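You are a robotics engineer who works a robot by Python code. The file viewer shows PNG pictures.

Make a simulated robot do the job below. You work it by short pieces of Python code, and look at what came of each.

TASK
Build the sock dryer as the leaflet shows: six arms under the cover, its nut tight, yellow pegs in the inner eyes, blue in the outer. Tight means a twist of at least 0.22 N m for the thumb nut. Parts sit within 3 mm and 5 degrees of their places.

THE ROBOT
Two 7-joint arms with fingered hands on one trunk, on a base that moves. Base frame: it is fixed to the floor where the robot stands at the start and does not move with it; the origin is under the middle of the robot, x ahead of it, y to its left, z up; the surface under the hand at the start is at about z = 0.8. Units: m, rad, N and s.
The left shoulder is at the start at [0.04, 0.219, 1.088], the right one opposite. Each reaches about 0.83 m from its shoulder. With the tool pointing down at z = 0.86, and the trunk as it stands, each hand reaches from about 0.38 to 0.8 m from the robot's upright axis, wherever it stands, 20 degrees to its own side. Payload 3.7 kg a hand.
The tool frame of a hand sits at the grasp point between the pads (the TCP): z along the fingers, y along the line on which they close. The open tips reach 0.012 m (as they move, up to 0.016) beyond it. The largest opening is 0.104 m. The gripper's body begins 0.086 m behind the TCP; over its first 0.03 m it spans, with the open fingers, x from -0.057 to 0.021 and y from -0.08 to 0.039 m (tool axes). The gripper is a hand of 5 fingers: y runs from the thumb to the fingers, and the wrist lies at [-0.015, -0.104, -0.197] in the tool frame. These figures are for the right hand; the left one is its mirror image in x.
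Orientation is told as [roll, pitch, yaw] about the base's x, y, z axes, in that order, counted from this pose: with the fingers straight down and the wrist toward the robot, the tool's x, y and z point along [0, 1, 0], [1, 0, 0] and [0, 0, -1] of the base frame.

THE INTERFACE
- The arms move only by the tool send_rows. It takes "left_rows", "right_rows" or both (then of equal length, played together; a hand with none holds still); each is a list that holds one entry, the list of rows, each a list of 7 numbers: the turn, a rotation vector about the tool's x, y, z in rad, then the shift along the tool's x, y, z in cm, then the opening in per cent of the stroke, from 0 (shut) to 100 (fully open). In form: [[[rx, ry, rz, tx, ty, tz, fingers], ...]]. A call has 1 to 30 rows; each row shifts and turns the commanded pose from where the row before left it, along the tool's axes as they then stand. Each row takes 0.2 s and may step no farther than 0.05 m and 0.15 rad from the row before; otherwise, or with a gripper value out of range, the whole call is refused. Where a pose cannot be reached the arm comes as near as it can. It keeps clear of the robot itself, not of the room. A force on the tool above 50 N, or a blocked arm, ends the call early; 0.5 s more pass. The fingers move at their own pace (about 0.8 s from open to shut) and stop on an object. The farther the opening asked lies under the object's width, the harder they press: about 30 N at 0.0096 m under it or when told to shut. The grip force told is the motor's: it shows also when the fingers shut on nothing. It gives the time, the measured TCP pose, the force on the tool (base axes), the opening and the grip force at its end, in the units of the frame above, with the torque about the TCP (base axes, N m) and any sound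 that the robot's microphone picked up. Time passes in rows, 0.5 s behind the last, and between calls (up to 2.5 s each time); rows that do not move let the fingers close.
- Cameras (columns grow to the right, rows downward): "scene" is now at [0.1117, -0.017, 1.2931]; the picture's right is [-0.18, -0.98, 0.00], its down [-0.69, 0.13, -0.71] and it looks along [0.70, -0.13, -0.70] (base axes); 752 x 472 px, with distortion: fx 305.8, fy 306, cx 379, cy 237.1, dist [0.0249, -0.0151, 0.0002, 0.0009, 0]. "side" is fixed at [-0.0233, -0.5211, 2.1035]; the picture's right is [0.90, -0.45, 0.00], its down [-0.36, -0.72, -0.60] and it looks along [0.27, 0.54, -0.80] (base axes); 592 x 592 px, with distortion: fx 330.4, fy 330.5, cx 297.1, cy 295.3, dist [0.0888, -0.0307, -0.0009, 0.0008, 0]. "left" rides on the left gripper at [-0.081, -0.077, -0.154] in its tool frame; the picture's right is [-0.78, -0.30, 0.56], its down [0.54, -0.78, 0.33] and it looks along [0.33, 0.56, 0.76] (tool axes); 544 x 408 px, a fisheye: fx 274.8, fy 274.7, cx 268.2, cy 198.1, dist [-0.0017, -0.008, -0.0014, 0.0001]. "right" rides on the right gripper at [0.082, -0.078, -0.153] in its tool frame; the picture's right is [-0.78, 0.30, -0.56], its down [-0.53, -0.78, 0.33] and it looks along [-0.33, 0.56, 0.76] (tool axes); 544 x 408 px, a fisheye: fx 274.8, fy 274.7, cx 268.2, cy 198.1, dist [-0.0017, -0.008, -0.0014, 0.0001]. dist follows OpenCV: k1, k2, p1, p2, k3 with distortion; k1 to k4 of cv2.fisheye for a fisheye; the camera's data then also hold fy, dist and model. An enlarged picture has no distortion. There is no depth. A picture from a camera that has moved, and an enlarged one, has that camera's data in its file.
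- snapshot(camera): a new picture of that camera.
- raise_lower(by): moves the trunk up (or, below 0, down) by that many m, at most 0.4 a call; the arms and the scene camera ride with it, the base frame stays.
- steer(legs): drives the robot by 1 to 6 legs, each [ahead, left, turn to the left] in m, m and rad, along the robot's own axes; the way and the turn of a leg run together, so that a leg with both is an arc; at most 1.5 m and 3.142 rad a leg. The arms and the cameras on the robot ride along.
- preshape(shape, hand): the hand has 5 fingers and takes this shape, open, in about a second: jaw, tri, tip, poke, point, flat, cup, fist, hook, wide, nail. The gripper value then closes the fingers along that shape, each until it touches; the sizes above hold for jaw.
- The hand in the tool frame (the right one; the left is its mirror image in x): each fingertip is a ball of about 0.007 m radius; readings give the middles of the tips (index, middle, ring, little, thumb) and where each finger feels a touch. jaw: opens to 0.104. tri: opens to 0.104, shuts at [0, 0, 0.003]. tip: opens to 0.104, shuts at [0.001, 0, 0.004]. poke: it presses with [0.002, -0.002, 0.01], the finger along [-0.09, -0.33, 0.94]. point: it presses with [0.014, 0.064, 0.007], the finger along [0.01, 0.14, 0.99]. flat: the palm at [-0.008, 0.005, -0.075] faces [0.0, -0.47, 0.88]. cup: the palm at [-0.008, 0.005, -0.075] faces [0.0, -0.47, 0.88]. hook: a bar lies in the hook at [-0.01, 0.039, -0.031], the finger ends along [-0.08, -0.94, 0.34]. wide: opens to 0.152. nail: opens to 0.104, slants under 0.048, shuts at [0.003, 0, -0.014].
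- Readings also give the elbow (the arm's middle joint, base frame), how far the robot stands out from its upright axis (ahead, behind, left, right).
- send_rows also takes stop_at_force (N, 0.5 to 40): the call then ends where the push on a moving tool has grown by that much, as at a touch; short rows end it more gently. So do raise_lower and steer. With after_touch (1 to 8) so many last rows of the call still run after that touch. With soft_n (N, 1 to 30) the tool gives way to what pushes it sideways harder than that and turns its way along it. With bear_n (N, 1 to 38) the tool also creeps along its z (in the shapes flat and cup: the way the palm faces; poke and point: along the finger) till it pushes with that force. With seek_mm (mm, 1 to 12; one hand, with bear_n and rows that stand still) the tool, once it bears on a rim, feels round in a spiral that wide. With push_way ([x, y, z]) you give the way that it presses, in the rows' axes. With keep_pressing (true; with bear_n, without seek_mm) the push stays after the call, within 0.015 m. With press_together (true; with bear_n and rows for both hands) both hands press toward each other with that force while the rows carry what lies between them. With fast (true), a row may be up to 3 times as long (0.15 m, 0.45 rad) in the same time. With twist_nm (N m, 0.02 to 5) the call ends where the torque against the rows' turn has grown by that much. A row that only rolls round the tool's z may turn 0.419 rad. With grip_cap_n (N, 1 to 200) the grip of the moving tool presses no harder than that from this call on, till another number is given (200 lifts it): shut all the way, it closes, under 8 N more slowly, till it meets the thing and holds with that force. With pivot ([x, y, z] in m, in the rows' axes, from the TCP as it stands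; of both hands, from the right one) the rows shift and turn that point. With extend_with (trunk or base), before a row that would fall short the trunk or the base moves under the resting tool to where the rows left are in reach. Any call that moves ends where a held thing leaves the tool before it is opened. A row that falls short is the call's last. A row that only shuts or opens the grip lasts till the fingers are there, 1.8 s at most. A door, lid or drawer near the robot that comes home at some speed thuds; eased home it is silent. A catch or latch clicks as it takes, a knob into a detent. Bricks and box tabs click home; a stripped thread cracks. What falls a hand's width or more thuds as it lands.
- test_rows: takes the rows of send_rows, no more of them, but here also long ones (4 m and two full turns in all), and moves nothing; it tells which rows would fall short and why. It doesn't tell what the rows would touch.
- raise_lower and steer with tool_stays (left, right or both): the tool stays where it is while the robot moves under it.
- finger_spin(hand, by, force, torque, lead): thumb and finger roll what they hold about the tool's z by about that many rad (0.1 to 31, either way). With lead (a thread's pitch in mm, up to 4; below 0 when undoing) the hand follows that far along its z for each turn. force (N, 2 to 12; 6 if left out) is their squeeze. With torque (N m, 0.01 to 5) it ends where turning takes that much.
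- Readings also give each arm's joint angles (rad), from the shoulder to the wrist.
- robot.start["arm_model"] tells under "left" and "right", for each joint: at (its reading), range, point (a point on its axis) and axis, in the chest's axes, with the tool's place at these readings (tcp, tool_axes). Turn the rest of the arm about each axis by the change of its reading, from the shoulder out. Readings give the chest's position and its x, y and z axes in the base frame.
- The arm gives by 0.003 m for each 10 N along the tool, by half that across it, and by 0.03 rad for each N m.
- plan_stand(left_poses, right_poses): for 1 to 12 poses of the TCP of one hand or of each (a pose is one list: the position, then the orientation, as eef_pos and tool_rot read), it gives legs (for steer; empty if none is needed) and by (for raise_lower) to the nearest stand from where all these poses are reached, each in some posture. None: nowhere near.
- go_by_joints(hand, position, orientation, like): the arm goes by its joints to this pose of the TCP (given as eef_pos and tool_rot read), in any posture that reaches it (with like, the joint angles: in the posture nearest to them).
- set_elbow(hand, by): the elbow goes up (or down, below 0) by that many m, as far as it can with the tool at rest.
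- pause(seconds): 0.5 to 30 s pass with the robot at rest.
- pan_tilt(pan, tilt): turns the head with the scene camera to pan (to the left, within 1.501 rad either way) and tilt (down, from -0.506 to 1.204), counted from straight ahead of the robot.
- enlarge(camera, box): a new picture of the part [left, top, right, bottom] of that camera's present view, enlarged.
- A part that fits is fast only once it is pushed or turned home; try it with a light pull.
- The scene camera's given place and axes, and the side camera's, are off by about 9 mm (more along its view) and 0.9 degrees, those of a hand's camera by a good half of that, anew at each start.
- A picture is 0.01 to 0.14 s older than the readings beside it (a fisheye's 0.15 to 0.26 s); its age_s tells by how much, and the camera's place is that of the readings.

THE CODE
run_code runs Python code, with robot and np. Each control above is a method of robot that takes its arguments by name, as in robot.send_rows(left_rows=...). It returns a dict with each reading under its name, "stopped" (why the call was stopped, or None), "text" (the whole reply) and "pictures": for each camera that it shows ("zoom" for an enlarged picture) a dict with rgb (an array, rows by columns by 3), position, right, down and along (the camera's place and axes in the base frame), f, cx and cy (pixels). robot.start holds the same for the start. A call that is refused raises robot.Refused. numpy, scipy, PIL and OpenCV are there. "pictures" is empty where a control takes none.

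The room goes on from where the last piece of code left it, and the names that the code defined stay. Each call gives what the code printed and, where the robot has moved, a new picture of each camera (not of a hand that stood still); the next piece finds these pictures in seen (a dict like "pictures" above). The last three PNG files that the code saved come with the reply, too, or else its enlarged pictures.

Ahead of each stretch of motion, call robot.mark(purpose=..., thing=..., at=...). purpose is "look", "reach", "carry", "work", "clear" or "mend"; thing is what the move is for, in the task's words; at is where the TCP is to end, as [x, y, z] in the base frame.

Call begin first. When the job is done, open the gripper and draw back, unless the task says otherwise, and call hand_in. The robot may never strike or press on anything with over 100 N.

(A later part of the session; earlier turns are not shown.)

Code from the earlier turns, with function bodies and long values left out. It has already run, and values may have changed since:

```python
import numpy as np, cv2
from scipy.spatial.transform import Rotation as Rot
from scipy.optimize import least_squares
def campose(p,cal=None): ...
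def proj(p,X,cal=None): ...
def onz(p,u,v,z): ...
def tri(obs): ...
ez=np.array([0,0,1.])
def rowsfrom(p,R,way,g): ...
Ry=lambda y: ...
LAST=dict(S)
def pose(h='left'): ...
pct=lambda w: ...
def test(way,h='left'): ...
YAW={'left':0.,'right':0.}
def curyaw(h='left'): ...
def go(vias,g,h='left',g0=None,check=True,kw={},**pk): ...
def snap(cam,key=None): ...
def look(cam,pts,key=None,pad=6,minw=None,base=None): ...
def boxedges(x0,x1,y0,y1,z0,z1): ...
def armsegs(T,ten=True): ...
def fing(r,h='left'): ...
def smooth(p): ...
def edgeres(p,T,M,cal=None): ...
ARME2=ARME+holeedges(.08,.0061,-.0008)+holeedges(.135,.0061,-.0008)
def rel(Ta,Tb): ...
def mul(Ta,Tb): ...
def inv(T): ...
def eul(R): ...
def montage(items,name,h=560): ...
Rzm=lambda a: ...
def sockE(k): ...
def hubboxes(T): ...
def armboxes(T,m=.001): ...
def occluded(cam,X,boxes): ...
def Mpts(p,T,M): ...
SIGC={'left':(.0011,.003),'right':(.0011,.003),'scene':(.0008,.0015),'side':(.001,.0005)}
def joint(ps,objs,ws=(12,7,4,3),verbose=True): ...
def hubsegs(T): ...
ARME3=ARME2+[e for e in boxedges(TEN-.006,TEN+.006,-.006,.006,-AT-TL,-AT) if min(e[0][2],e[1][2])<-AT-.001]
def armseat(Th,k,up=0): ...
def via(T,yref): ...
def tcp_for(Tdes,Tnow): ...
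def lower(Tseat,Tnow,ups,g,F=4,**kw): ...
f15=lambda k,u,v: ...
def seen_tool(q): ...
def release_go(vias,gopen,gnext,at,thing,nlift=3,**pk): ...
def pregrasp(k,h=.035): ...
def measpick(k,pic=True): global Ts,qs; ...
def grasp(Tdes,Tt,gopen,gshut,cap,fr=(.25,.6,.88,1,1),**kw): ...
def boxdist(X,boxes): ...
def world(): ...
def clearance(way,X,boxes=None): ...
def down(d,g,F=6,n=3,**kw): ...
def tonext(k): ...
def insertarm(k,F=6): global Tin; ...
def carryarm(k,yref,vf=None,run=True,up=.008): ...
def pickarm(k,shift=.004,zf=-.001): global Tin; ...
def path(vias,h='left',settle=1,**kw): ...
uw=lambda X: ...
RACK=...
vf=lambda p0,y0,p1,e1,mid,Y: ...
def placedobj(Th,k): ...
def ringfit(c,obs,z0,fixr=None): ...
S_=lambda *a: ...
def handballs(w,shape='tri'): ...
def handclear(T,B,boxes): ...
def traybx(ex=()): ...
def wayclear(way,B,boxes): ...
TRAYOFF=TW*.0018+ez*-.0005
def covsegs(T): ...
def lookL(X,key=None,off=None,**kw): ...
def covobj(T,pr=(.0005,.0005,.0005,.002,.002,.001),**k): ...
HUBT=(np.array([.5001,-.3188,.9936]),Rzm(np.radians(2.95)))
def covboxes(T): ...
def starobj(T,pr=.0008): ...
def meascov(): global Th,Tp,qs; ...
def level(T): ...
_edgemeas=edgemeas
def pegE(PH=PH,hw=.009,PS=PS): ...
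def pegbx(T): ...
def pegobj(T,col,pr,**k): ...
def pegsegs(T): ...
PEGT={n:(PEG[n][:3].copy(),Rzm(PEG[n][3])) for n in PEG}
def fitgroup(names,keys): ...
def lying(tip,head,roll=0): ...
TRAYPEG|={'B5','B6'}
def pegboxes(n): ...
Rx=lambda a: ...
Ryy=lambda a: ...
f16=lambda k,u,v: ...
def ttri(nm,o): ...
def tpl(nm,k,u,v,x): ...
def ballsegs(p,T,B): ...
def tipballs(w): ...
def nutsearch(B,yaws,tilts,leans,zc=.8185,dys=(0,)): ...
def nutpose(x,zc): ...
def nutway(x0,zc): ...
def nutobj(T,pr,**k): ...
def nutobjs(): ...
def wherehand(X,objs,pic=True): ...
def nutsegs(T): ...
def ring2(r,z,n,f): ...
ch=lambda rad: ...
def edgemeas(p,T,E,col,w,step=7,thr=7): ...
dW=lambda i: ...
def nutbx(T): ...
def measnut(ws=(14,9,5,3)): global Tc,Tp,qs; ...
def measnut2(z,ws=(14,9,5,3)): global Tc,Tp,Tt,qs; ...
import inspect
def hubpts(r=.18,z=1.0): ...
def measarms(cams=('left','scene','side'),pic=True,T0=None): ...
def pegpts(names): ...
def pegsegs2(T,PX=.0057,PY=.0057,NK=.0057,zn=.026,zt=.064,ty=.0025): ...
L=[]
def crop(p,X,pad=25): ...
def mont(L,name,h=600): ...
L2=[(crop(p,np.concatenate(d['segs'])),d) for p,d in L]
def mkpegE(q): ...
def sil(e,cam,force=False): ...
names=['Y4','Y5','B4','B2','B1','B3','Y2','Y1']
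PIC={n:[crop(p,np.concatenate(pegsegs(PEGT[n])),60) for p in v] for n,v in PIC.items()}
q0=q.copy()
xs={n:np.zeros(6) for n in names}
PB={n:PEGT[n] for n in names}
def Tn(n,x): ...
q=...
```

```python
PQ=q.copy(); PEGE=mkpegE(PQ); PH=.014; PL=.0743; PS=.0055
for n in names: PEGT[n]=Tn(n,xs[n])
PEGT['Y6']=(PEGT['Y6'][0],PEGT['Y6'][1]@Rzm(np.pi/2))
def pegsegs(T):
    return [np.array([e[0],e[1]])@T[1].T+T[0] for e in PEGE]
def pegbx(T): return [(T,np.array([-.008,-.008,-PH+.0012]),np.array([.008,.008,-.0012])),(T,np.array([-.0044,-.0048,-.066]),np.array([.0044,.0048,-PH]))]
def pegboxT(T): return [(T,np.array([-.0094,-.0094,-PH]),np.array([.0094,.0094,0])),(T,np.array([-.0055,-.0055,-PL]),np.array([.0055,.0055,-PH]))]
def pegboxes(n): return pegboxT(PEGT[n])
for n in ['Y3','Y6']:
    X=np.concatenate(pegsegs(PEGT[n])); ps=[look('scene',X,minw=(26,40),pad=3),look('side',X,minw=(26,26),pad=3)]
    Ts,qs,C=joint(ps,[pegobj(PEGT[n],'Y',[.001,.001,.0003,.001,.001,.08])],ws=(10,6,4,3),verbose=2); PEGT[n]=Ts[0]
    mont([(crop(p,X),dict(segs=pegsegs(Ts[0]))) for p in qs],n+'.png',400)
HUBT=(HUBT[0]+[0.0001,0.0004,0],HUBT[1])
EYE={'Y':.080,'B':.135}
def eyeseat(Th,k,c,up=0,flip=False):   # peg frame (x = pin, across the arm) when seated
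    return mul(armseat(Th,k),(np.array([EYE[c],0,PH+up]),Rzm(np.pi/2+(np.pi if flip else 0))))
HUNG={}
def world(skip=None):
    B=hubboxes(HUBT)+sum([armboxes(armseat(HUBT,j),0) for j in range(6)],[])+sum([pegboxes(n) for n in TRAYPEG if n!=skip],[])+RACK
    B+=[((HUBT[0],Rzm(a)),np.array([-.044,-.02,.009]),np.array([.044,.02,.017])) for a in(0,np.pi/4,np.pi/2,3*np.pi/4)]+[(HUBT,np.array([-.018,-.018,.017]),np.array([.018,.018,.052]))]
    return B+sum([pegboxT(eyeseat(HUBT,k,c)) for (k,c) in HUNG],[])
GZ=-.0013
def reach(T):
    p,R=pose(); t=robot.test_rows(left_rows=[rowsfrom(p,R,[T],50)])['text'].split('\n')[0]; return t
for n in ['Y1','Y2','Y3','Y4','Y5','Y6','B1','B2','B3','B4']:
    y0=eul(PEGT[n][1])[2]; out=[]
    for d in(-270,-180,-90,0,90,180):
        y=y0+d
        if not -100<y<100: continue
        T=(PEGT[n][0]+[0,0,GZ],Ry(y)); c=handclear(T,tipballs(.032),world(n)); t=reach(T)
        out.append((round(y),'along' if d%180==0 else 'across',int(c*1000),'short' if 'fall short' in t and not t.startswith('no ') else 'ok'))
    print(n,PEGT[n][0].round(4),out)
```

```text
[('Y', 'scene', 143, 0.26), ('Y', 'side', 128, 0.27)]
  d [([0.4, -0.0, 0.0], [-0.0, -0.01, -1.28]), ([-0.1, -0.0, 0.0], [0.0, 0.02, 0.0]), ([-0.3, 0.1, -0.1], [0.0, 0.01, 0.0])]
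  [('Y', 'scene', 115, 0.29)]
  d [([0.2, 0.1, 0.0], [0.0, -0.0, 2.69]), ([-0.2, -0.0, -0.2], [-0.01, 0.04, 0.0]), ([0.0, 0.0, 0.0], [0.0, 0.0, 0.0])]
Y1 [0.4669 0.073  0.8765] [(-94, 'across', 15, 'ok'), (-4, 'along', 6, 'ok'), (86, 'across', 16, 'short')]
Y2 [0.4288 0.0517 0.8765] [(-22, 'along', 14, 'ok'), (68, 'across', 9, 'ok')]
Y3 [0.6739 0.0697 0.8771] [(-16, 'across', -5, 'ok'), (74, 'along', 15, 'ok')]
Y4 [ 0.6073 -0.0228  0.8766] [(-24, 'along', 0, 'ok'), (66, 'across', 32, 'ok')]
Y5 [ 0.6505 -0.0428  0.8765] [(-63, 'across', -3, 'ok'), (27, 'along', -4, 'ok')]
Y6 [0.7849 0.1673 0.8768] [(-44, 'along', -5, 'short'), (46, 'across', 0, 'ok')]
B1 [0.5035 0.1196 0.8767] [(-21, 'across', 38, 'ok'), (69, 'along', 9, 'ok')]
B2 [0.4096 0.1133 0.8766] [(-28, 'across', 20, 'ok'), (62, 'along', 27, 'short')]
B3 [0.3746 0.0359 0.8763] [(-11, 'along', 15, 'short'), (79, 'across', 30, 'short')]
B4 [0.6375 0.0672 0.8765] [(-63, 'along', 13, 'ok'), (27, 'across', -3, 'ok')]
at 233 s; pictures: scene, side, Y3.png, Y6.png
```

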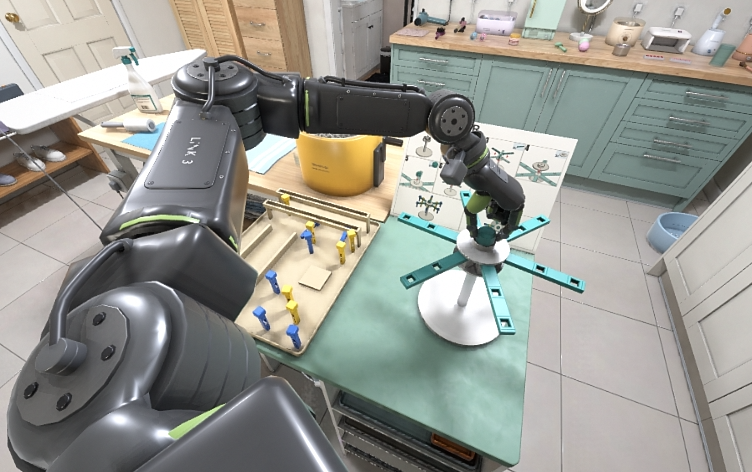

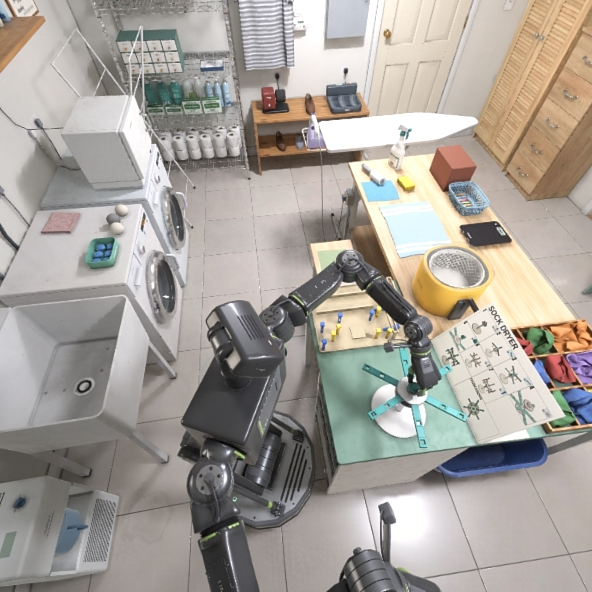

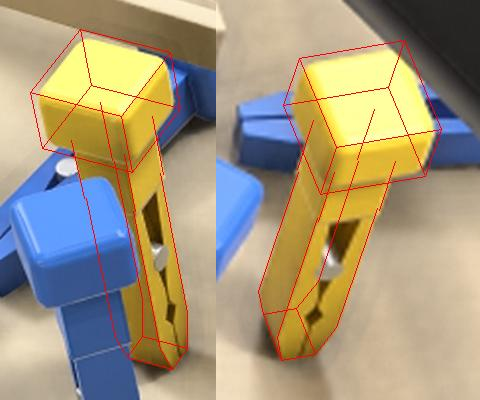

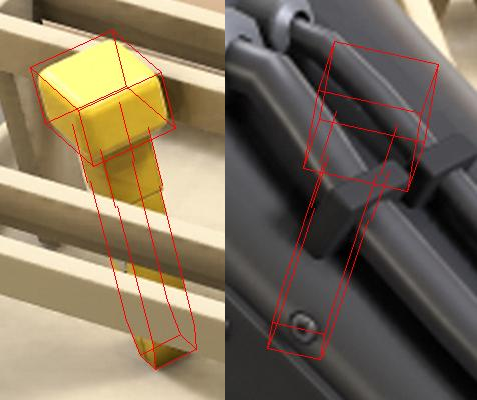

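```python
sc=snap('scene'); sd=snap('side')
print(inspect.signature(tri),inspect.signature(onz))
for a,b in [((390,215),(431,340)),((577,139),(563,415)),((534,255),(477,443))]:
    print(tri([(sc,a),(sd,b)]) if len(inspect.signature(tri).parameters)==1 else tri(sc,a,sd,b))
print(onz(sd,(490,305),1.07))
def which(T,B,boxes):
    X=B[:,:3]@T[1].T+T[0]; D=np.array([boxdist(X,[b])-B[:,3] for b in boxes]); i,j=np.unravel_index(D.argmin(),D.shape); b=boxes[i]
    return int(D.min()*1000),'ball',j,'box',(b[0][0]+b[0][1]@(b[1]+b[2])/2).round(2).tolist()
for n,y in [('Y5',27),('Y5',-63),('Y4',-24),('Y6',46),('Y1',-4),('Y3',74),('Y2',-22)]:
    for tl in(-25,-12,0,12,25):
        T=(PEGT[n][0]+[0,0,-.0055],Ry(y)@Ryy(np.radians(tl))); T=(T[0]-T[1]@[0,0,.0042],T[1]); print(n,y,tl,which(T,tipballs(.032),world(n)))
```

```text
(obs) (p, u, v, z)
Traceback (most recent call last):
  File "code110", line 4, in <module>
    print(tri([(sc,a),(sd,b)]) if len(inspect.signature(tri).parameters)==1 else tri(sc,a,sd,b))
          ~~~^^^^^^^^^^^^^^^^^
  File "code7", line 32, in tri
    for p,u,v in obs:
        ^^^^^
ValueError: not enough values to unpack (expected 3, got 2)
at 233 s; pictures: none, as the robot has not moved
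```

```python
for a,b in [((390,215),(431,340)),((577,139),(563,415)),((534,255),(477,443))]:
    print(tri([(sc,*a),(sd,*b)]))
print(onz(sd,490,305,1.07))
def which(T,B,boxes):
    X=B[:,:3]@T[1].T+T[0]; D=np.array([boxdist(X,[b])-B[:,3] for b in boxes]); i,j=np.unravel_index(D.argmin(),D.shape); b=boxes[i]
    return int(D.min()*1000),'ball',int(j),'box',(b[0][0]+b[0][1]@(b[1]+b[2])/2).round(2).tolist()
print(len(tipballs(.03)))
for n,y in [('Y5',27),('Y5',-63),('Y4',-24),('Y6',46),('Y1',-4),('Y3',74),('Y2',-22)]:
    for tl in(-25,-12,0,12,25):
        T=(PEGT[n][0]+[0,0,-.0055],Ry(y)@Rot.from_rotvec([0,np.radians(tl),0]).as_matrix()); T=(T[0]-T[1]@[0,0,.0042],T[1]); print(n,y,tl,which(T,tipballs(.032),world(n)))
```

```text
(array([ 0.8196, -0.1372,  0.7965]), array([0.0019, 0.0019]))
(array([ 0.8155, -0.5795,  1.0678]), array([0., 0.]))
(array([ 0.6781, -0.534 ,  0.8017]), array([0.0022, 0.0022]))
[ 0.9316 -0.196   1.07  ]
127
Y5 27 -25 (-5, 'ball', 0, 'box', [0.72, 0.08, 0.86])
Y5 27 -12 (-4, 'ball', 0, 'box', [0.72, 0.08, 0.86])
Y5 27 0 (-4, 'ball', 0, 'box', [0.72, 0.08, 0.86])
Y5 27 12 (-4, 'ball', 0, 'box', [0.72, 0.08, 0.86])
Y5 27 25 (-4, 'ball', 0, 'box', [0.72, 0.08, 0.86])
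Y5 -63 -25 (-3, 'ball', 0, 'box', [0.72, 0.08, 0.86])
Y5 -63 -12 (-3, 'ball', 0, 'box', [0.72, 0.08, 0.86])
Y5 -63 0 (-3, 'ball', 0, 'box', [0.72, 0.08, 0.86])
Y5 -63 12 (-3, 'ball', 0, 'box', [0.72, 0.08, 0.86])
Y5 -63 25 (-3, 'ball', 0, 'box', [0.72, 0.08, 0.86])
Y4 -24 -25 (1, 'ball', 3, 'box', [0.65, -0.04, 0.87])
Y4 -24 -12 (0, 'ball', 3, 'box', [0.65, -0.04, 0.87])
Y4 -24 0 (0, 'ball', 3, 'box', [0.65, -0.04, 0.87])
Y4 -24 12 (0, 'ball', 3, 'box', [0.65, -0.04, 0.87])
Y4 -24 25 (0, 'ball', 3, 'box', [0.65, -0.04, 0.87])
Y6 46 -25 (-1, 'ball', 0, 'box', [0.78, 0.06, 0.86])
Y6 46 -12 (-1, 'ball', 0, 'box', [0.78, 0.06, 0.86])
Y6 46 0 (0, 'ball', 0, 'box', [0.78, 0.06, 0.86])
Y6 46 12 (0, 'ball', 0, 'box', [0.78, 0.06, 0.86])
Y6 46 25 (0, 'ball', 1, 'box', [0.78, 0.06, 0.86])
Y1 -4 -25 (8, 'ball', 72, 'box', [0.43, 0.05, 0.87])
Y1 -4 -12 (8, 'ball', 74, 'box', [0.43, 0.05, 0.87])
Y1 -4 0 (6, 'ball', 75, 'box', [0.43, 0.05, 0.87])
Y1 -4 12 (4, 'ball', 75, 'box', [0.43, 0.05, 0.87])
Y1 -4 25 (1, 'ball', 76, 'box', [0.43, 0.05, 0.87])
Y3 74 -25 (13, 'ball', 43, 'box', [0.64, 0.07, 0.87])
Y3 74 -12 (15, 'ball', 73, 'box', [0.64, 0.07, 0.87])
Y3 74 0 (15, 'ball', 72, 'box', [0.64, 0.07, 0.87])
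Y3 74 12 (15, 'ball', 72, 'box', [0.64, 0.07, 0.87])
Y3 74 25 (15, 'ball', 72, 'box', [0.64, 0.07, 0.87])
Y2 -22 -25 (10, 'ball', 47, 'box', [0.47, 0.07, 0.87])
Y2 -22 -12 (13, 'ball', 2, 'box', [0.47, 0.07, 0.87])
Y2 -22 0 (13, 'ball', 0, 'box', [0.47, 0.07, 0.87])
Y2 -22 12 (13, 'ball', 76, 'box', [0.37, 0.04, 0.87])
Y2 -22 25 (9, 'ball', 77, 'box', [0.37, 0.04, 0.87])
at 233 s; pictures: none, as the robot has not moved
```

```python
c0=np.array([0.8196,-0.1372,0.7965]); c1=np.array([0.6781,-0.534,0.8017]); c2=np.array([0.8155,-0.5795,1.0678])
e1=(c0-c1)*[1,1,0]; e1/=np.linalg.norm(e1); e3=c2-c1; e3-=e1*(e1@e3); Lb=np.linalg.norm(e3); e3/=Lb
BOARD=[((c1,np.stack([e1,np.cross(e3,e1),e3],1)),np.array([0,-.004,0]),np.array([np.linalg.norm(c0-c1),.004,Lb+.005]))]
_world=world
def world(skip=None): return _world(skip)+BOARD
def handboxes(Tt=None,w=None):
    Tt=Tt or pose(); B=tipballs(LAST['left_grip_width'] if w is None else w); idx=list(range(0,18))+list(range(72,102))+list(range(18,36,2))
    return [((Tt[1]@b[:3]+Tt[0],Tt[1]),-np.full(3,b[3]*.85),np.full(3,b[3]*.85)) for b in B[idx]]
def gripT(Tp,yaw,depth=.0055,tilt=0):
    R=Ry(yaw)@Rot.from_rotvec([0,np.radians(tilt),0]).as_matrix(); return (Tp[0]-ez*depth-R@np.array([.0003,-.0007,.0042]),R)
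def up(T,d): return (T[0]+ez*d,T[1])
def to_peg(n,yaw,gopen,wnext,thing0,lift=.035,hov=.019,mid=None,dry=False,**gk):
    p,R=pose(); y0=curyaw('left'); G=gripT(PEGT[n],yaw,**gk); H=G[0]+ez*hov-TRAYOFF; e=via(G,yaw)[1]; e0=np.degrees(LAST['left_tool_rot']); e0[2]=y0
    zt=max(p[2]+lift+.01,1.075); s=np.clip((-.10-p[1])/(H[1]-p[1]),.2,.8); m=p+(H-p)*s; m[2]=zt
    vias=[(p+ez*lift,e0),(m if mid is None else mid,e0+(e-e0)*.65),(H+ez*.06,e),(H,e)]
    way=path(vias,blend=.035); print(len(way),'rows; clear',wayclear(way,tipballs(wnext),world()),test(way))
    if dry: return
    return release_go(vias,pct(gopen),pct(wnext),G[0],(thing0,('yellow' if n[0]=='Y' else 'blue')+' peg'),blend=.035)
def see_peg(n,cams=('left','scene','side')):
    X=np.concatenate(pegsegs(PEGT[n])); X2=np.r_[X,X+ez*.03,X+[.02,.02,0],X-[.02,.02,0]]
    ps=[lookL(X2,off=TRAYOFF,pad=6,minw=(60,60)) if c=='left' else look(c,X2,pad=3,minw=(40,40)) for c in cams]
    hb=handboxes(); o=pegobj(PEGT[n],n[0],[.0008,.0008,.0004,.002,.002,.04]); o['boxes']=lambda T:pegbx(T)+hb+sum([pegboxes(m) for m in TRAYPEG if m!=n],[])+RACK
    Ts,qs,C=joint(ps,[o],ws=(14,8,5,3),verbose=1); Tt=seen_tool(qs[0]); Tp=Ts[0]
    print(' peg moved',((Tp[0]-PEGT[n][0])*1000).round(1),eul(PEGT[n][1].T@Tp[1]),'seen-read',((Tt[0]-pose()[0])*1000).round(1),'peg in tool',(rel(Tt,Tp)[0]*1000).round(1))
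    B=tipballs(LAST['left_grip_width'])[[0,5,11,23,29,72,77,89]]
    mont([(crop(q,X2,40),dict(segs=ballsegs(crop(q,X2,40),Tt,B)+pegsegs(Tp))) for q in qs],'a.png',560)
    return Tp,Tt
YAW['left']=-98
to_peg('Y2',-22.5,.044,.030,'thumb nut',dry=True)
```

```text
17 rows; clear [ -6  -4  12  18  42  67  75  85  93 100 114 107  77  46  19  11  11] left hand would fall short: row 11, 12 (row 11: joint 4 at its end (1 is at the shoulder); short by 0.02 m and 0.052 rad; another posture of the arm reaches the last pose; with extend_with the robot looks for a place from which the rows are in reach)
at 233 s; pictures: scene, side
```

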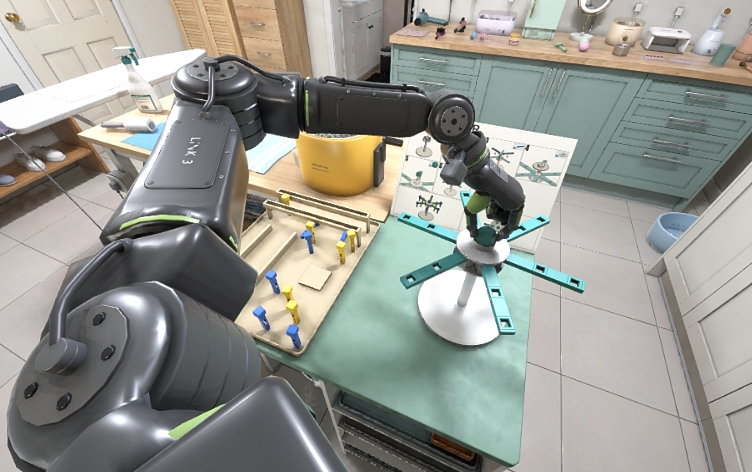

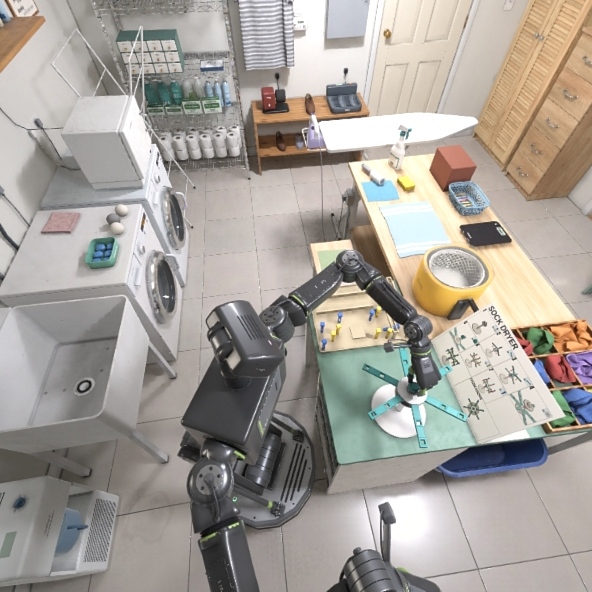

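```python
am=robot.start['arm_model']['left']; 
import json; print(json.dumps(am)[:1800])
def ok(way):
    t=test(way); return 'fall short' not in t or t.startswith('no ')
for n,ys in [('Y2',(-22,-112)),('Y1',(-4,-94)),('B3',(-11,-101)),('B2',(-28,-118)),('B1',(-21,-111))]:
    for y in ys:
        o=[]
        for dz in(0,.05,.1,.15,.2):
            G=up(gripT(PEGT[n],y),dz); o.append(ok([(np.array([.52,-.05,1.08]),Ry((y-98)/2)),G]))
        print(n,y,o)
```

```text
{"at": [1.53938, 0.83008, -0.80023, 1.99439, 1.24407, -1.94465, 0.92625], "range": [[-1.15192, 2.96706], [-0.40143, 2.56563], [-2.56563, 2.56563], [0.03491, 2.51327], [-2.86234, 2.86234], [-2.00713, 2.00713], [-3.00197, 3.00197]], "point": [[0.0381, 0.1508, 0.0006], [0.0381, 0.2193, 0.0006], [0.1023, 0.2896, -0.0013], [0.263, 0.4437, 0.0078], [0.3009, 0.3834, 0.072], [0.3455, 0.2352, 0.1971], [0.3787, 0.2351, 0.1533]], "axis": [[0.0, -1.0, 0.0002], [0.0297, 0.0002, 0.9996], [-0.6745, -0.738, 0.0202], [0.4925, -0.4701, -0.7325], [-0.2242, 0.7446, -0.6287], [-0.6384, -0.5996, -0.4826], [-0.6035, 0.0009, 0.7973]], "slides": [false, false, false, false, false, false, false], "tcp": [0.4504, 0.22, 0.0001], "tool_axes": [[0.0018, 1.0, 0.0002], [1.0, -0.0018, 0.0022], [0.0022, 0.0002, -1.0]]}
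Y2 -22 [True, True, True, False, False]
Y2 -112 [True, True, True, True, True]
Y1 -4 [True, True, True, True, True]
Y1 -94 [True, True, True, True, True]
B3 -11 [False, False, False, False, False]
B3 -101 [True, True, True, True, True]
B2 -28 [True, True, True, True, True]
B2 -118 [True, True, True, True, True]
B1 -21 [True, True, True, True, True]
B1 -111 [True, True, True, True, True]
at 233 s; pictures: scene, side
```

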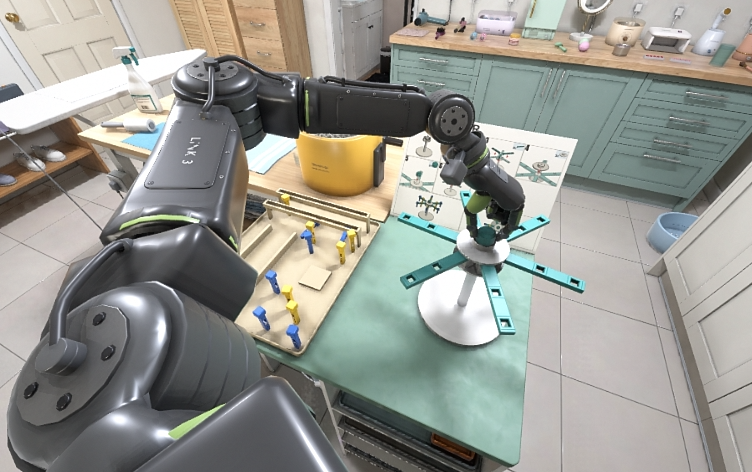

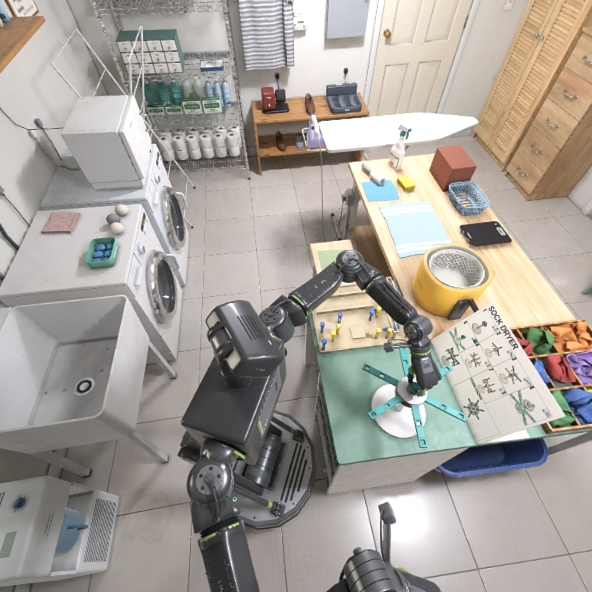

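```python
print(which(gripT(PEGT['Y2'],-112.5),tipballs(.030),world('Y2')))
to_peg('Y2',-112.5,.044,.030,'thumb nut')
Tp,Tt=see_peg('Y2')
```

```text
(9, 'ball', 74, 'box', [0.47, 0.07, 0.87])
16 rows; clear [ -6  -5  12  23  56  67  74  80  86  98 104  77  45  18  10  10] every row is in reach
t 237.7 left [0.4337 0.0489 0.8946] [   0.2    0.1 -113. ] F [-0.2, -0.4, -0.1] T [0.03, 0.0, 0.0] w 0.0282 g 0.0 stop None ["left joints allow a turn about the tool's z of: [2.443, -1.92]"]
  [('Y', 'left', 161, 0.33), ('Y', 'scene', 149, 0.37), ('Y', 'side', 72, 0.27)]
 peg moved [ 0.2 -0.3 -0. ] [-0.   0.   0.3] seen-read [-0.8  2.7 -3.2] peg in tool [-3.6  1.7 14.9]
at 238 s; pictures: scene, left, side, a.png
```

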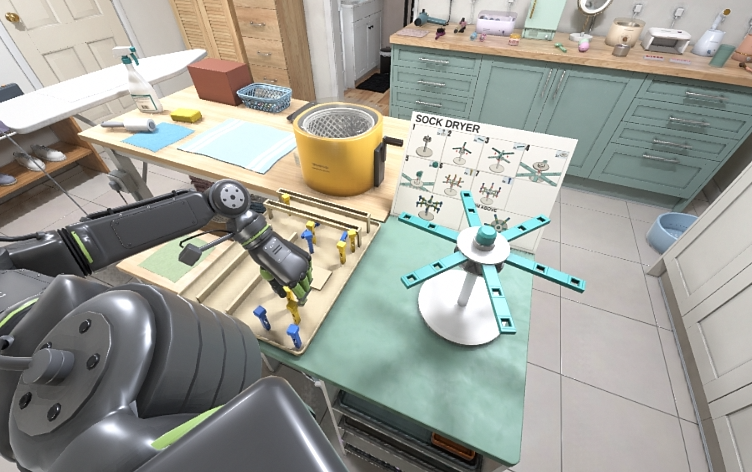

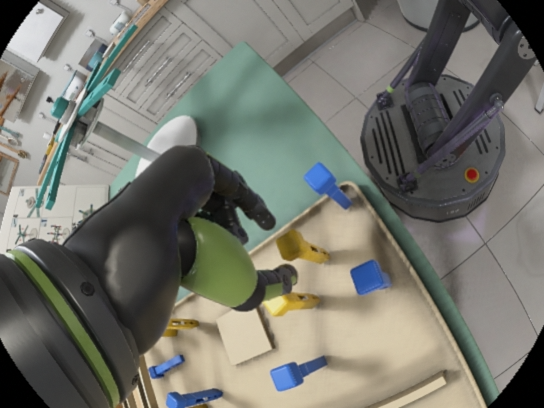

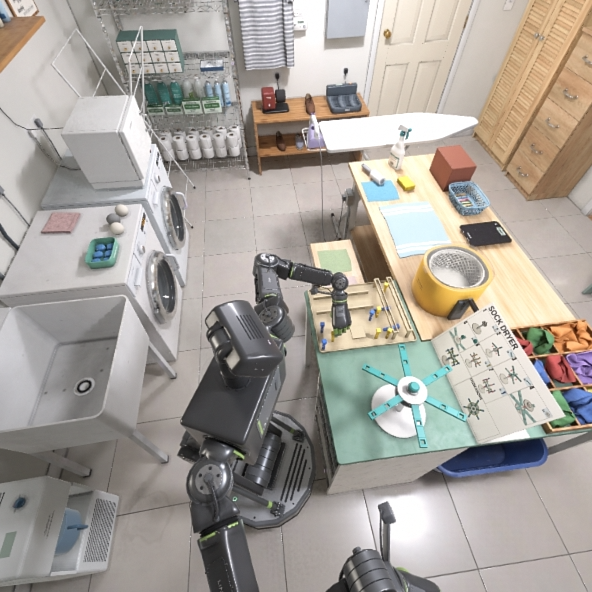

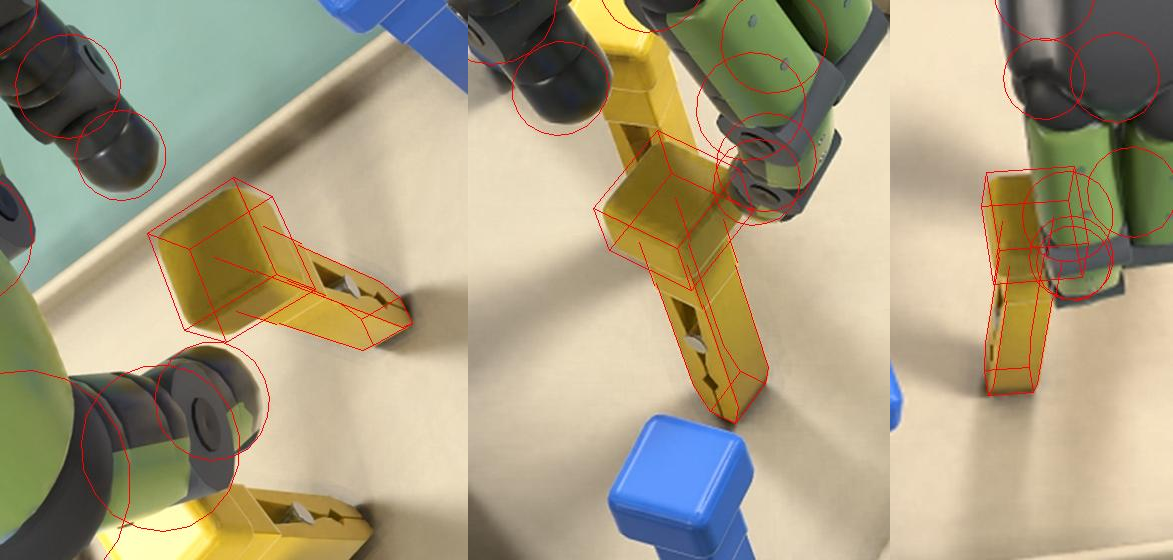

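```python
GS=pct(.004)
def pick(n,yaw,Tp,Tt,wopen=.030,cap=7,**gk):
    global INH
    G=gripT(Tp,yaw,**gk); dz=(Tt[0][2]-pose()[0][2]-TRAYOFF[2])*.3; Tt=(Tt[0]-ez*dz,Tt[1])
    robot.mark(purpose="reach",thing=('yellow' if n[0]=='Y' else 'blue')+' peg',at=[float(v) for v in G[0]])
    r=grasp(G,Tt,pct(wopen),GS,cap); INH=rel(G,Tp); PEGT[n]=Tp
    return r
def see_held(c,cams=('left','scene','side'),pr=[.0012,.0012,.0012,.04,.04,.06],off=None,name='a.png'):
    global INH
    Tt=pose(); Tt=(Tt[0]+(0 if off is None else off),Tt[1]); T=mul(Tt,INH); X=np.concatenate(pegsegs(T)); X2=np.r_[X,X+ez*.015]
    ps=[lookL(X2,off=off,pad=6,minw=(60,60)) if cm=='left' else look(cm,X2,pad=3,minw=(40,40)) for cm in cams]
    hb=handboxes(Tt); o=pegobj(T,c,pr); o['boxes']=lambda T:pegbx(T)+hb
    Ts,qs,C=joint(ps,[o],ws=(16,9,5,3),verbose=1); Tt=seen_tool(qs[0]); I2=rel(Tt,Ts[0])
    print(' in hand',(I2[0]*1000).round(1),'change',((I2[0]-INH[0])*1000).round(1),eul(INH[1].T@I2[1]),'axis',Ts[0][1][:,2].round(3)); INH=I2
    mont([(crop(q,X2,40),dict(segs=pegsegs(Ts[0]))) for q in qs],name,560)
    return Ts[0],Tt
r=pick('Y2',-112.2,Tp,Tt)
Tp,Tt=see_held('Y',off=Tt[0]*0+np.array([-.0008,.0027,-.0025]))
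```

```text
t 240.1 left [0.4294 0.0484 0.8776] [   0.1    0.1 -112.2] F [0.2, -0.2, 0.7] T [-0.04, 0.0, -0.01] w 0.0145 g 7.6 stop None ["left joints allow a turn about the tool's z of: [2.443, -2.094]"]
['left_fingertips: [[-0.0013, 0.0152, 0.0036], [0.0096, -0.003, -0.0504], [0.025, -0.0074, -0.0598], [0.036, -0.0086, -0.0659], [0.0003, -0.0141, 0.0035]]', 'left_touch: [[-0.0007, 0.0099, 0.0045], -, -, -, [-0.0001, -0.0092, 0.0035]]']
  [('Y', 'left', 58, 0.62), ('Y', 'scene', 137, 0.25), ('Y', 'side', 52, 0.31)]
 in hand [ 3.4  0.2 -2.9] change [ 3.1  0.9 -1.6] [ 1.9  0.4 -2.4] axis [-0.008 -0.035  0.999]
at 240 s; pictures: scene, left, side, a.png
```

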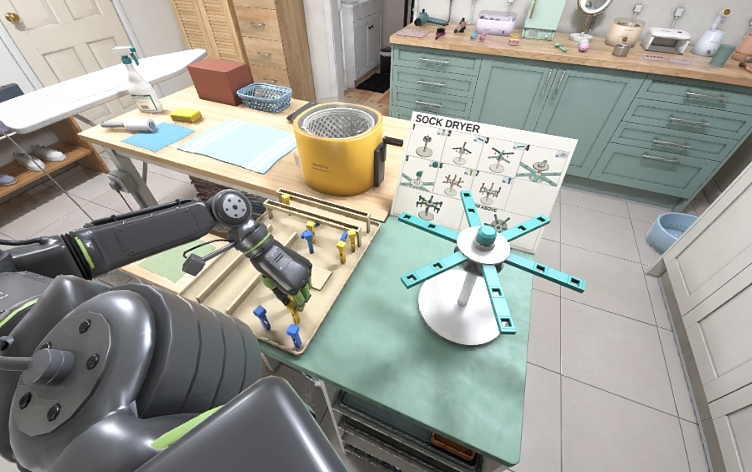

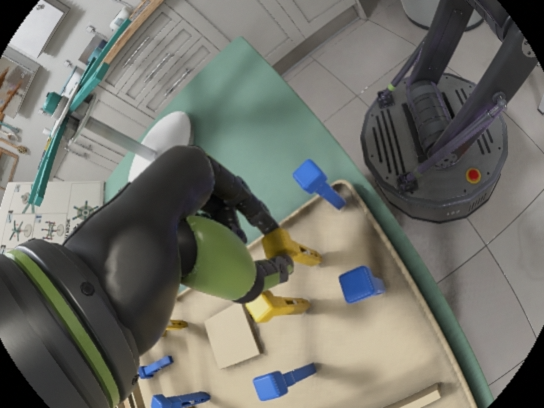

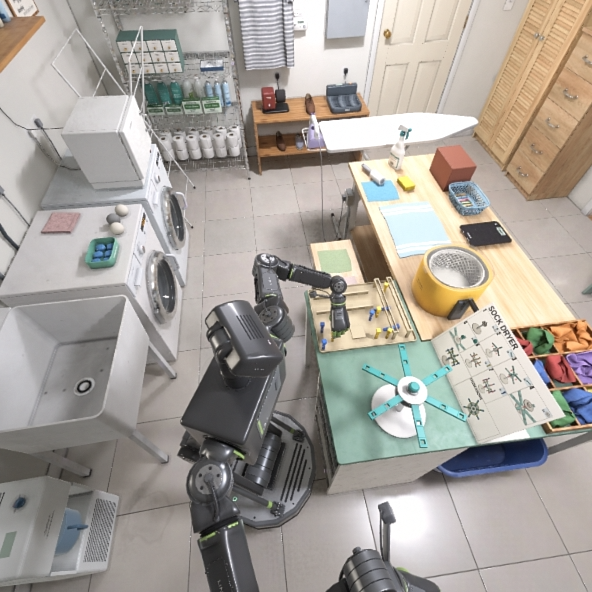

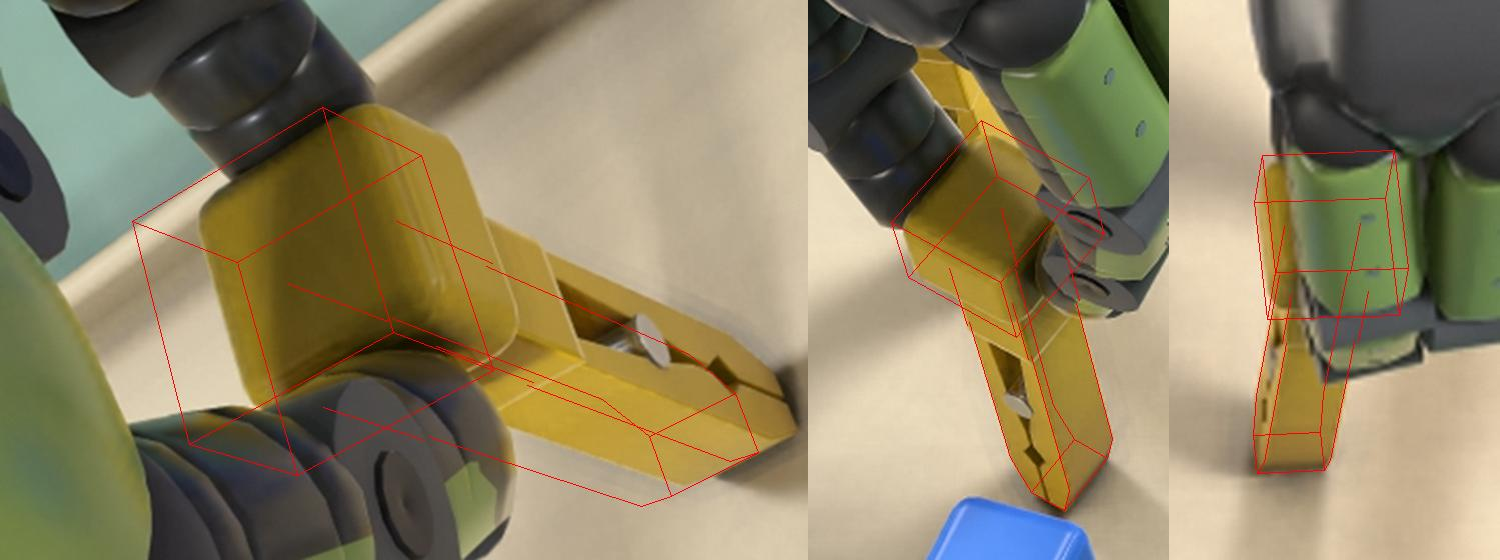

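```python
def see_held(c,cams=('left','scene','side'),pr=[.0012,.0012,.0012,.04,.04,.06],off=None,name='a.png'):
    global INH
    Tt=pose(); Tt=(Tt[0]+(0 if off is None else off),Tt[1]); T=mul(Tt,INH); X=np.concatenate(pegsegs(T)); X2=np.r_[X,X+ez*.015]
    ps=[lookL(X2,off=off,pad=6,minw=(140,105)) if cm=='left' else look(cm,X2,pad=3,minw=(70,70)) for cm in cams]
    hb=handboxes(Tt); o=pegobj(T,c,pr); o['boxes']=lambda T:pegbx(T)+hb
    Ts,qs,C=joint(ps,[o],ws=(18,11,6,4,3),verbose=1); Tt=seen_tool(qs[0]); I2=rel(Tt,Ts[0])
    print(' in hand',(I2[0]*1000).round(1),'change',((I2[0]-INH[0])*1000).round(1),eul(INH[1].T@I2[1]),'axis',Ts[0][1][:,2].round(3),'seen-read',((Tt[0]-pose()[0])*1000).round(1)); INH=I2
    mont([(crop(q,X2,30),dict(segs=pegsegs(Ts[0]))) for q in qs],name,500)
    return Ts[0],Tt
INH=rel(gripT(PEGT['Y2'],-112.2),PEGT['Y2'])
Tp,Tt=see_held('Y',off=np.array([-.0008,.0027,-.0025])); print(Tp[0],PEGT['Y2'][0])
```

```text
[('Y', 'left', 113, 0.15), ('Y', 'scene', 76, 0.3), ('Y', 'side', 28, 0.22)]
 in hand [-0.6  0.2 -2. ] change [-0.9  0.9 -0.7] [ 1.8  0.5 -1.3] axis [-0.007 -0.032  0.999] seen-read [-0.7  2.5 -4. ]
[0.428  0.0509 0.8755] [0.429  0.0515 0.8765]
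at 240 s; pictures: a.png
```

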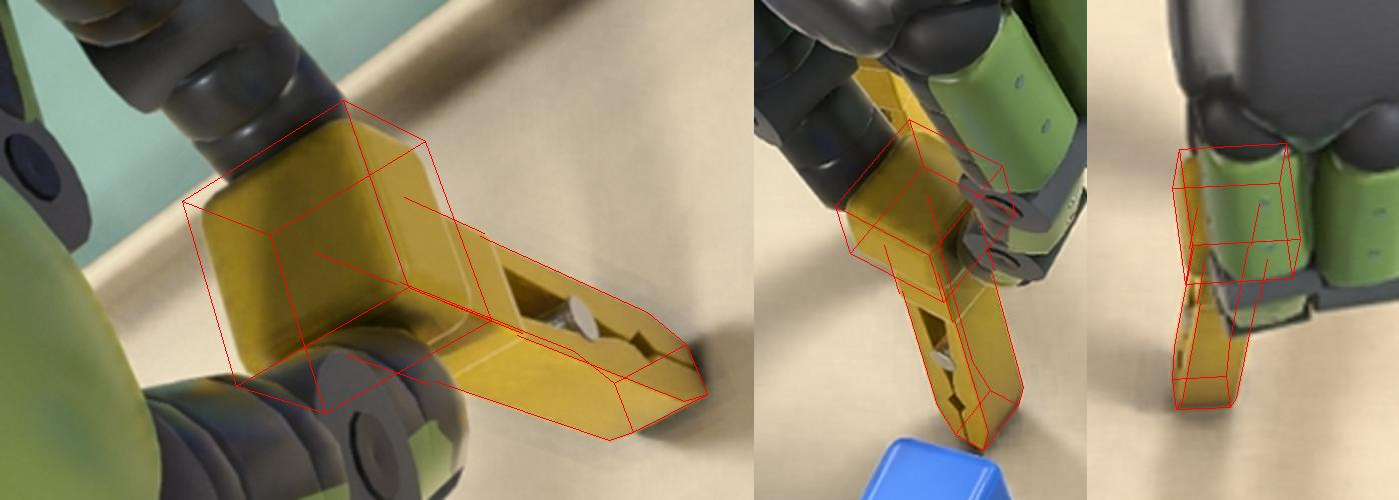

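```python
def pegname(c): return ('yellow' if c=='Y' else 'blue')+' peg'
def pegX(I): 
    X=np.array([[sx*a,sy*a,z] for sx in(-1,1) for sy in(-1,1) for a,z in[(.0094,0),(.0094,-PH),(.0055,-.035),(.0055,-.05),(.005,-.066),(.004,-PL)]]); return X@I[1].T+I[0]
def carry(n,k,yref,gap=.008,lift=.088,mid=None,dry=False,zt=1.105):
    global FLIP
    c=n[0]; best=None
    for fl in(False,True):
        T=mul(eyeseat(HUBT,k,c,PL-PH+gap,fl),inv(INH)); e=via(T,yref)[1]
        if best is None or abs(e[2]-yref)<abs(best[1][2]-yref): best=(T,e,fl)
    T,e,FLIP=best; p,R=pose(); e0=np.degrees(LAST['left_tool_rot']); e0[2]=curyaw('left'); H=T[0]
    s=np.clip((-.09-p[1])/(H[1]-p[1]),.2,.7); m=p+(H-p)*s; m[2]=zt
    a=H-(H-m)*[1,1,0]*min(.5,.03/np.linalg.norm((H-m)[:2])); a[2]=max(zt,H[2]+.02)
    vias=[(p+ez*lift,e0),(m if mid is None else mid,e0+(e-e0)*.45),(a,e),(H,e)]
    way=path(vias,blend=.03); W=world(n)
    print(len(way),'rows to',e.round(1),'hand',wayclear(way,tipballs(.015),W),'peg',clearance(way,pegX(INH),W),test(way))
    if dry: return
    robot.mark(purpose="carry",thing=pegname(c),at=[float(v) for v in tcp_for(eyeseat(HUBT,k,c,0,FLIP),mul(pose(),INH))[0]])
    r=go(vias,GS,blend=.03); TRAYPEG.discard(n); fing(r); return r
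def see_eye(c,k,cams=('left','scene','side'),pr=[.0012,.0012,.0012,.03,.03,.05],name='a.png',ws=(18,11,6,4,3)):
    global INH
    Tt=pose(); T=mul(Tt,INH); S=eyeseat(HUBT,k,c,0,FLIP); X=np.concatenate(pegsegs(T)); A=armseat(HUBT,k)
    Xa=np.array([[EYE[c]+dx,dy,0] for dx in(-.035,.03) for dy in(-.015,.015)])@A[1].T+A[0]; X2=np.r_[X,Xa]
    ps=[look(cm,X2,pad=5,minw=(140,105) if cm=='left' else (70,70)) for cm in cams]
    hb=handboxes(Tt); o=pegobj(T,c,pr); o['boxes']=lambda T:pegbx(T)+hb+sum([pegboxT(eyeseat(HUBT,*kc)) for kc in HUNG],[])+[((HUBT[0],np.eye(3)),np.array([-.04,-.04,.009]),np.array([.04,.04,.017]))]
    oa=placedobj(HUBT,k); oa['prior']=np.array([.001,.001,.0004,.004,.004,.004]); oa['step']=5
    Ts,qs,C=joint(ps,[o,oa],ws=ws,verbose=1); Tp,Ta=Ts; Tt=seen_tool(qs[0]); I2=rel(Tt,Tp)
    S=mul(Ta,rel(A,S)); D=rel(S,Tp); tip=D[0]+D[1]@[0,0,-PL]+[0,0,PH]
    print(' tip vs eye mm',(tip*1000).round(1),'turn',eul(D[1]),'| arm moved',((Ta[0]-A[0])*1000).round(1),'| in hand',(I2[0]*1000).round(1),eul(INH[1].T@I2[1]),'seen-read',((Tt[0]-pose()[0])*1000).round(1)); INH=I2
    mont([(crop(q,X2,25),dict(segs=pegsegs(Tp)+armsegs(Ta))) for q in qs],name,520)
    return S,Tp
carry('Y2',4,-117)
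S,Tp=see_eye('Y',4)
```

```text
18 rows to [   0.6   -1.9 -115.7] hand [ 11  18  46  82 116 118 108 105  94  90  89  69  55  51  50  53  59  61] peg [ 19  21  24  36  68  99 103  79  49  33  30  30  23  22  23  14   8   8] every row is in reach
t 244.6 left [ 0.4539 -0.4108  1.084 ] [   0.4   -2.1 -115.5] F [0.2, -0.9, -0.9] T [0.0, 0.02, -0.02] w 0.0144 g 7.3 stop None ["left joints allow a turn about the tool's z of: [1.396, -3.84]"]
['left_fingertips: [[-0.0013, 0.0152, 0.0036], [0.0082, -0.0018, -0.0589], [0.0254, -0.0031, -0.0662], [0.0368, -0.0061, -0.0711], [0.0003, -0.0141, 0.0035]]', 'left_touch: [[-0.0011, 0.0097, 0.0038], -, -, -, [-0.0003, -0.0089, 0.0031]]']
  [('Y', 'left', 108, 0.24), ('T', 'left', 322, 0.29), ('Y', 'scene', 135, 0.19), ('T', 'scene', 385, 0.2), ('Y', 'side', 41, 0.3), ('T', 'side', 234, 0.3)]
 tip vs eye mm [ 0.2 -0.8  7.4] turn [-0.1 -0.2  1.5] | arm moved [0.3 0.5 0.2] | in hand [-0.1  0.5 -1.9] [ 0.5 -0.1  1.3] seen-read [-0.6  0.6 -1.6]
at 245 s; pictures: scene, left, side, a.png
```

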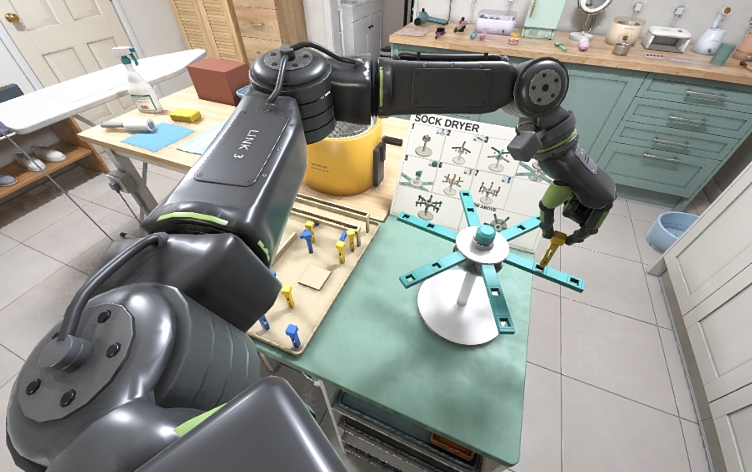

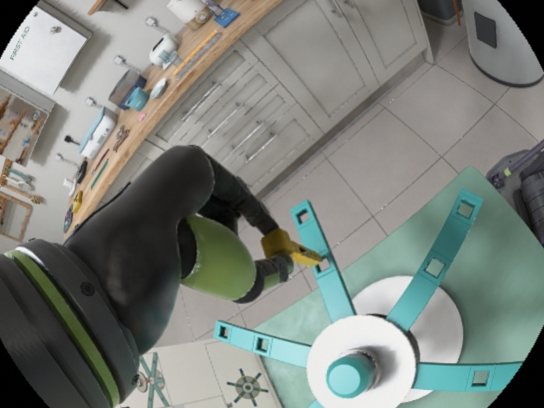

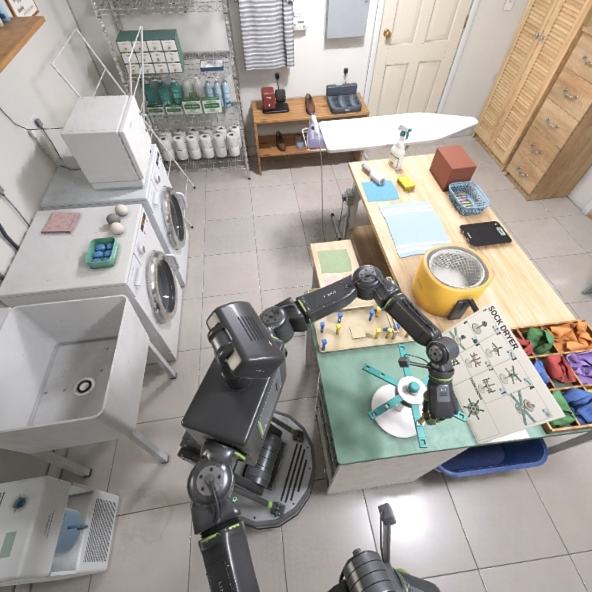

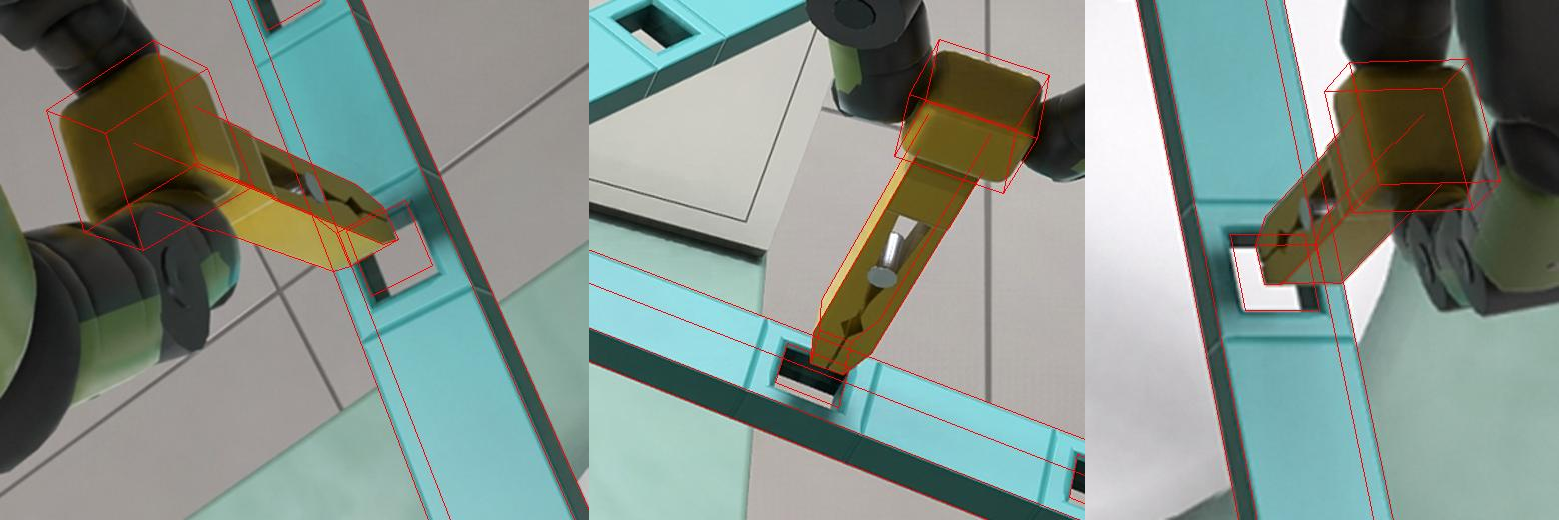

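```python
def insert(c,S,Tp,F=3.5,over=.002):
    u0=rel(S,Tp)[0][2]; ups=[u0-.002,u0-.006]+list(np.linspace(u0-.011,-over,12))
    robot.mark(purpose="carry",thing=pegname(c),at=[float(v) for v in tcp_for(S,Tp)[0]])
    return lower(S,Tp,ups,GS,F=F)
r=insert('Y',S,Tp)
S,Tp=see_eye('Y',4)
```

```text
t 248.2 left [ 0.4549 -0.4096  1.0171] [   0.2   -1.5 -116.9] F [-0.4, 0.3, 0.5] T [0.01, -0.01, -0.02] w 0.0144 g 6.8 stop stopped in row 14 (left hand): the force on the tool changed by as much as was asked; the commanded pose now lies on the row's line, as far along as the tool got ["left joints allow a turn about the tool's z of: [2.094, -3.665]", "stopped in row 14 (left hand): the force on the tool changed by as much as was asked; the commanded pose now lies on the row's line, as far along as the tool got"]
 above seat by mm 0.8
['left_fingertips: [[-0.0013, 0.0152, 0.0036], [0.0082, -0.0018, -0.0589], [0.0254, -0.0031, -0.0662], [0.0368, -0.0061, -0.0711], [0.0003, -0.0141, 0.0035]]', 'left_touch: [[-0.0011, 0.0099, 0.0039], -, -, -, [-0.0013, -0.0093, 0.003]]']
  [('Y', 'left', 72, 0.15), ('T', 'left', 281, 0.4), ('Y', 'scene', 91, 0.31), ('T', 'scene', 315, 0.26), ('Y', 'side', 32, 0.13), ('T', 'side', 184, 0.73)]
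 tip vs eye mm [ -0.    1.2 -58.8] turn [ 0.8  0.3 -0.5] | arm moved [0.3 0.1 0.1] | in hand [-0.1  0.9 -2. ] [ 0.1 -0.2 -0.6] seen-read [-0.6  0.1 -1. ]
at 248 s; pictures: scene, left, side, a.png
```

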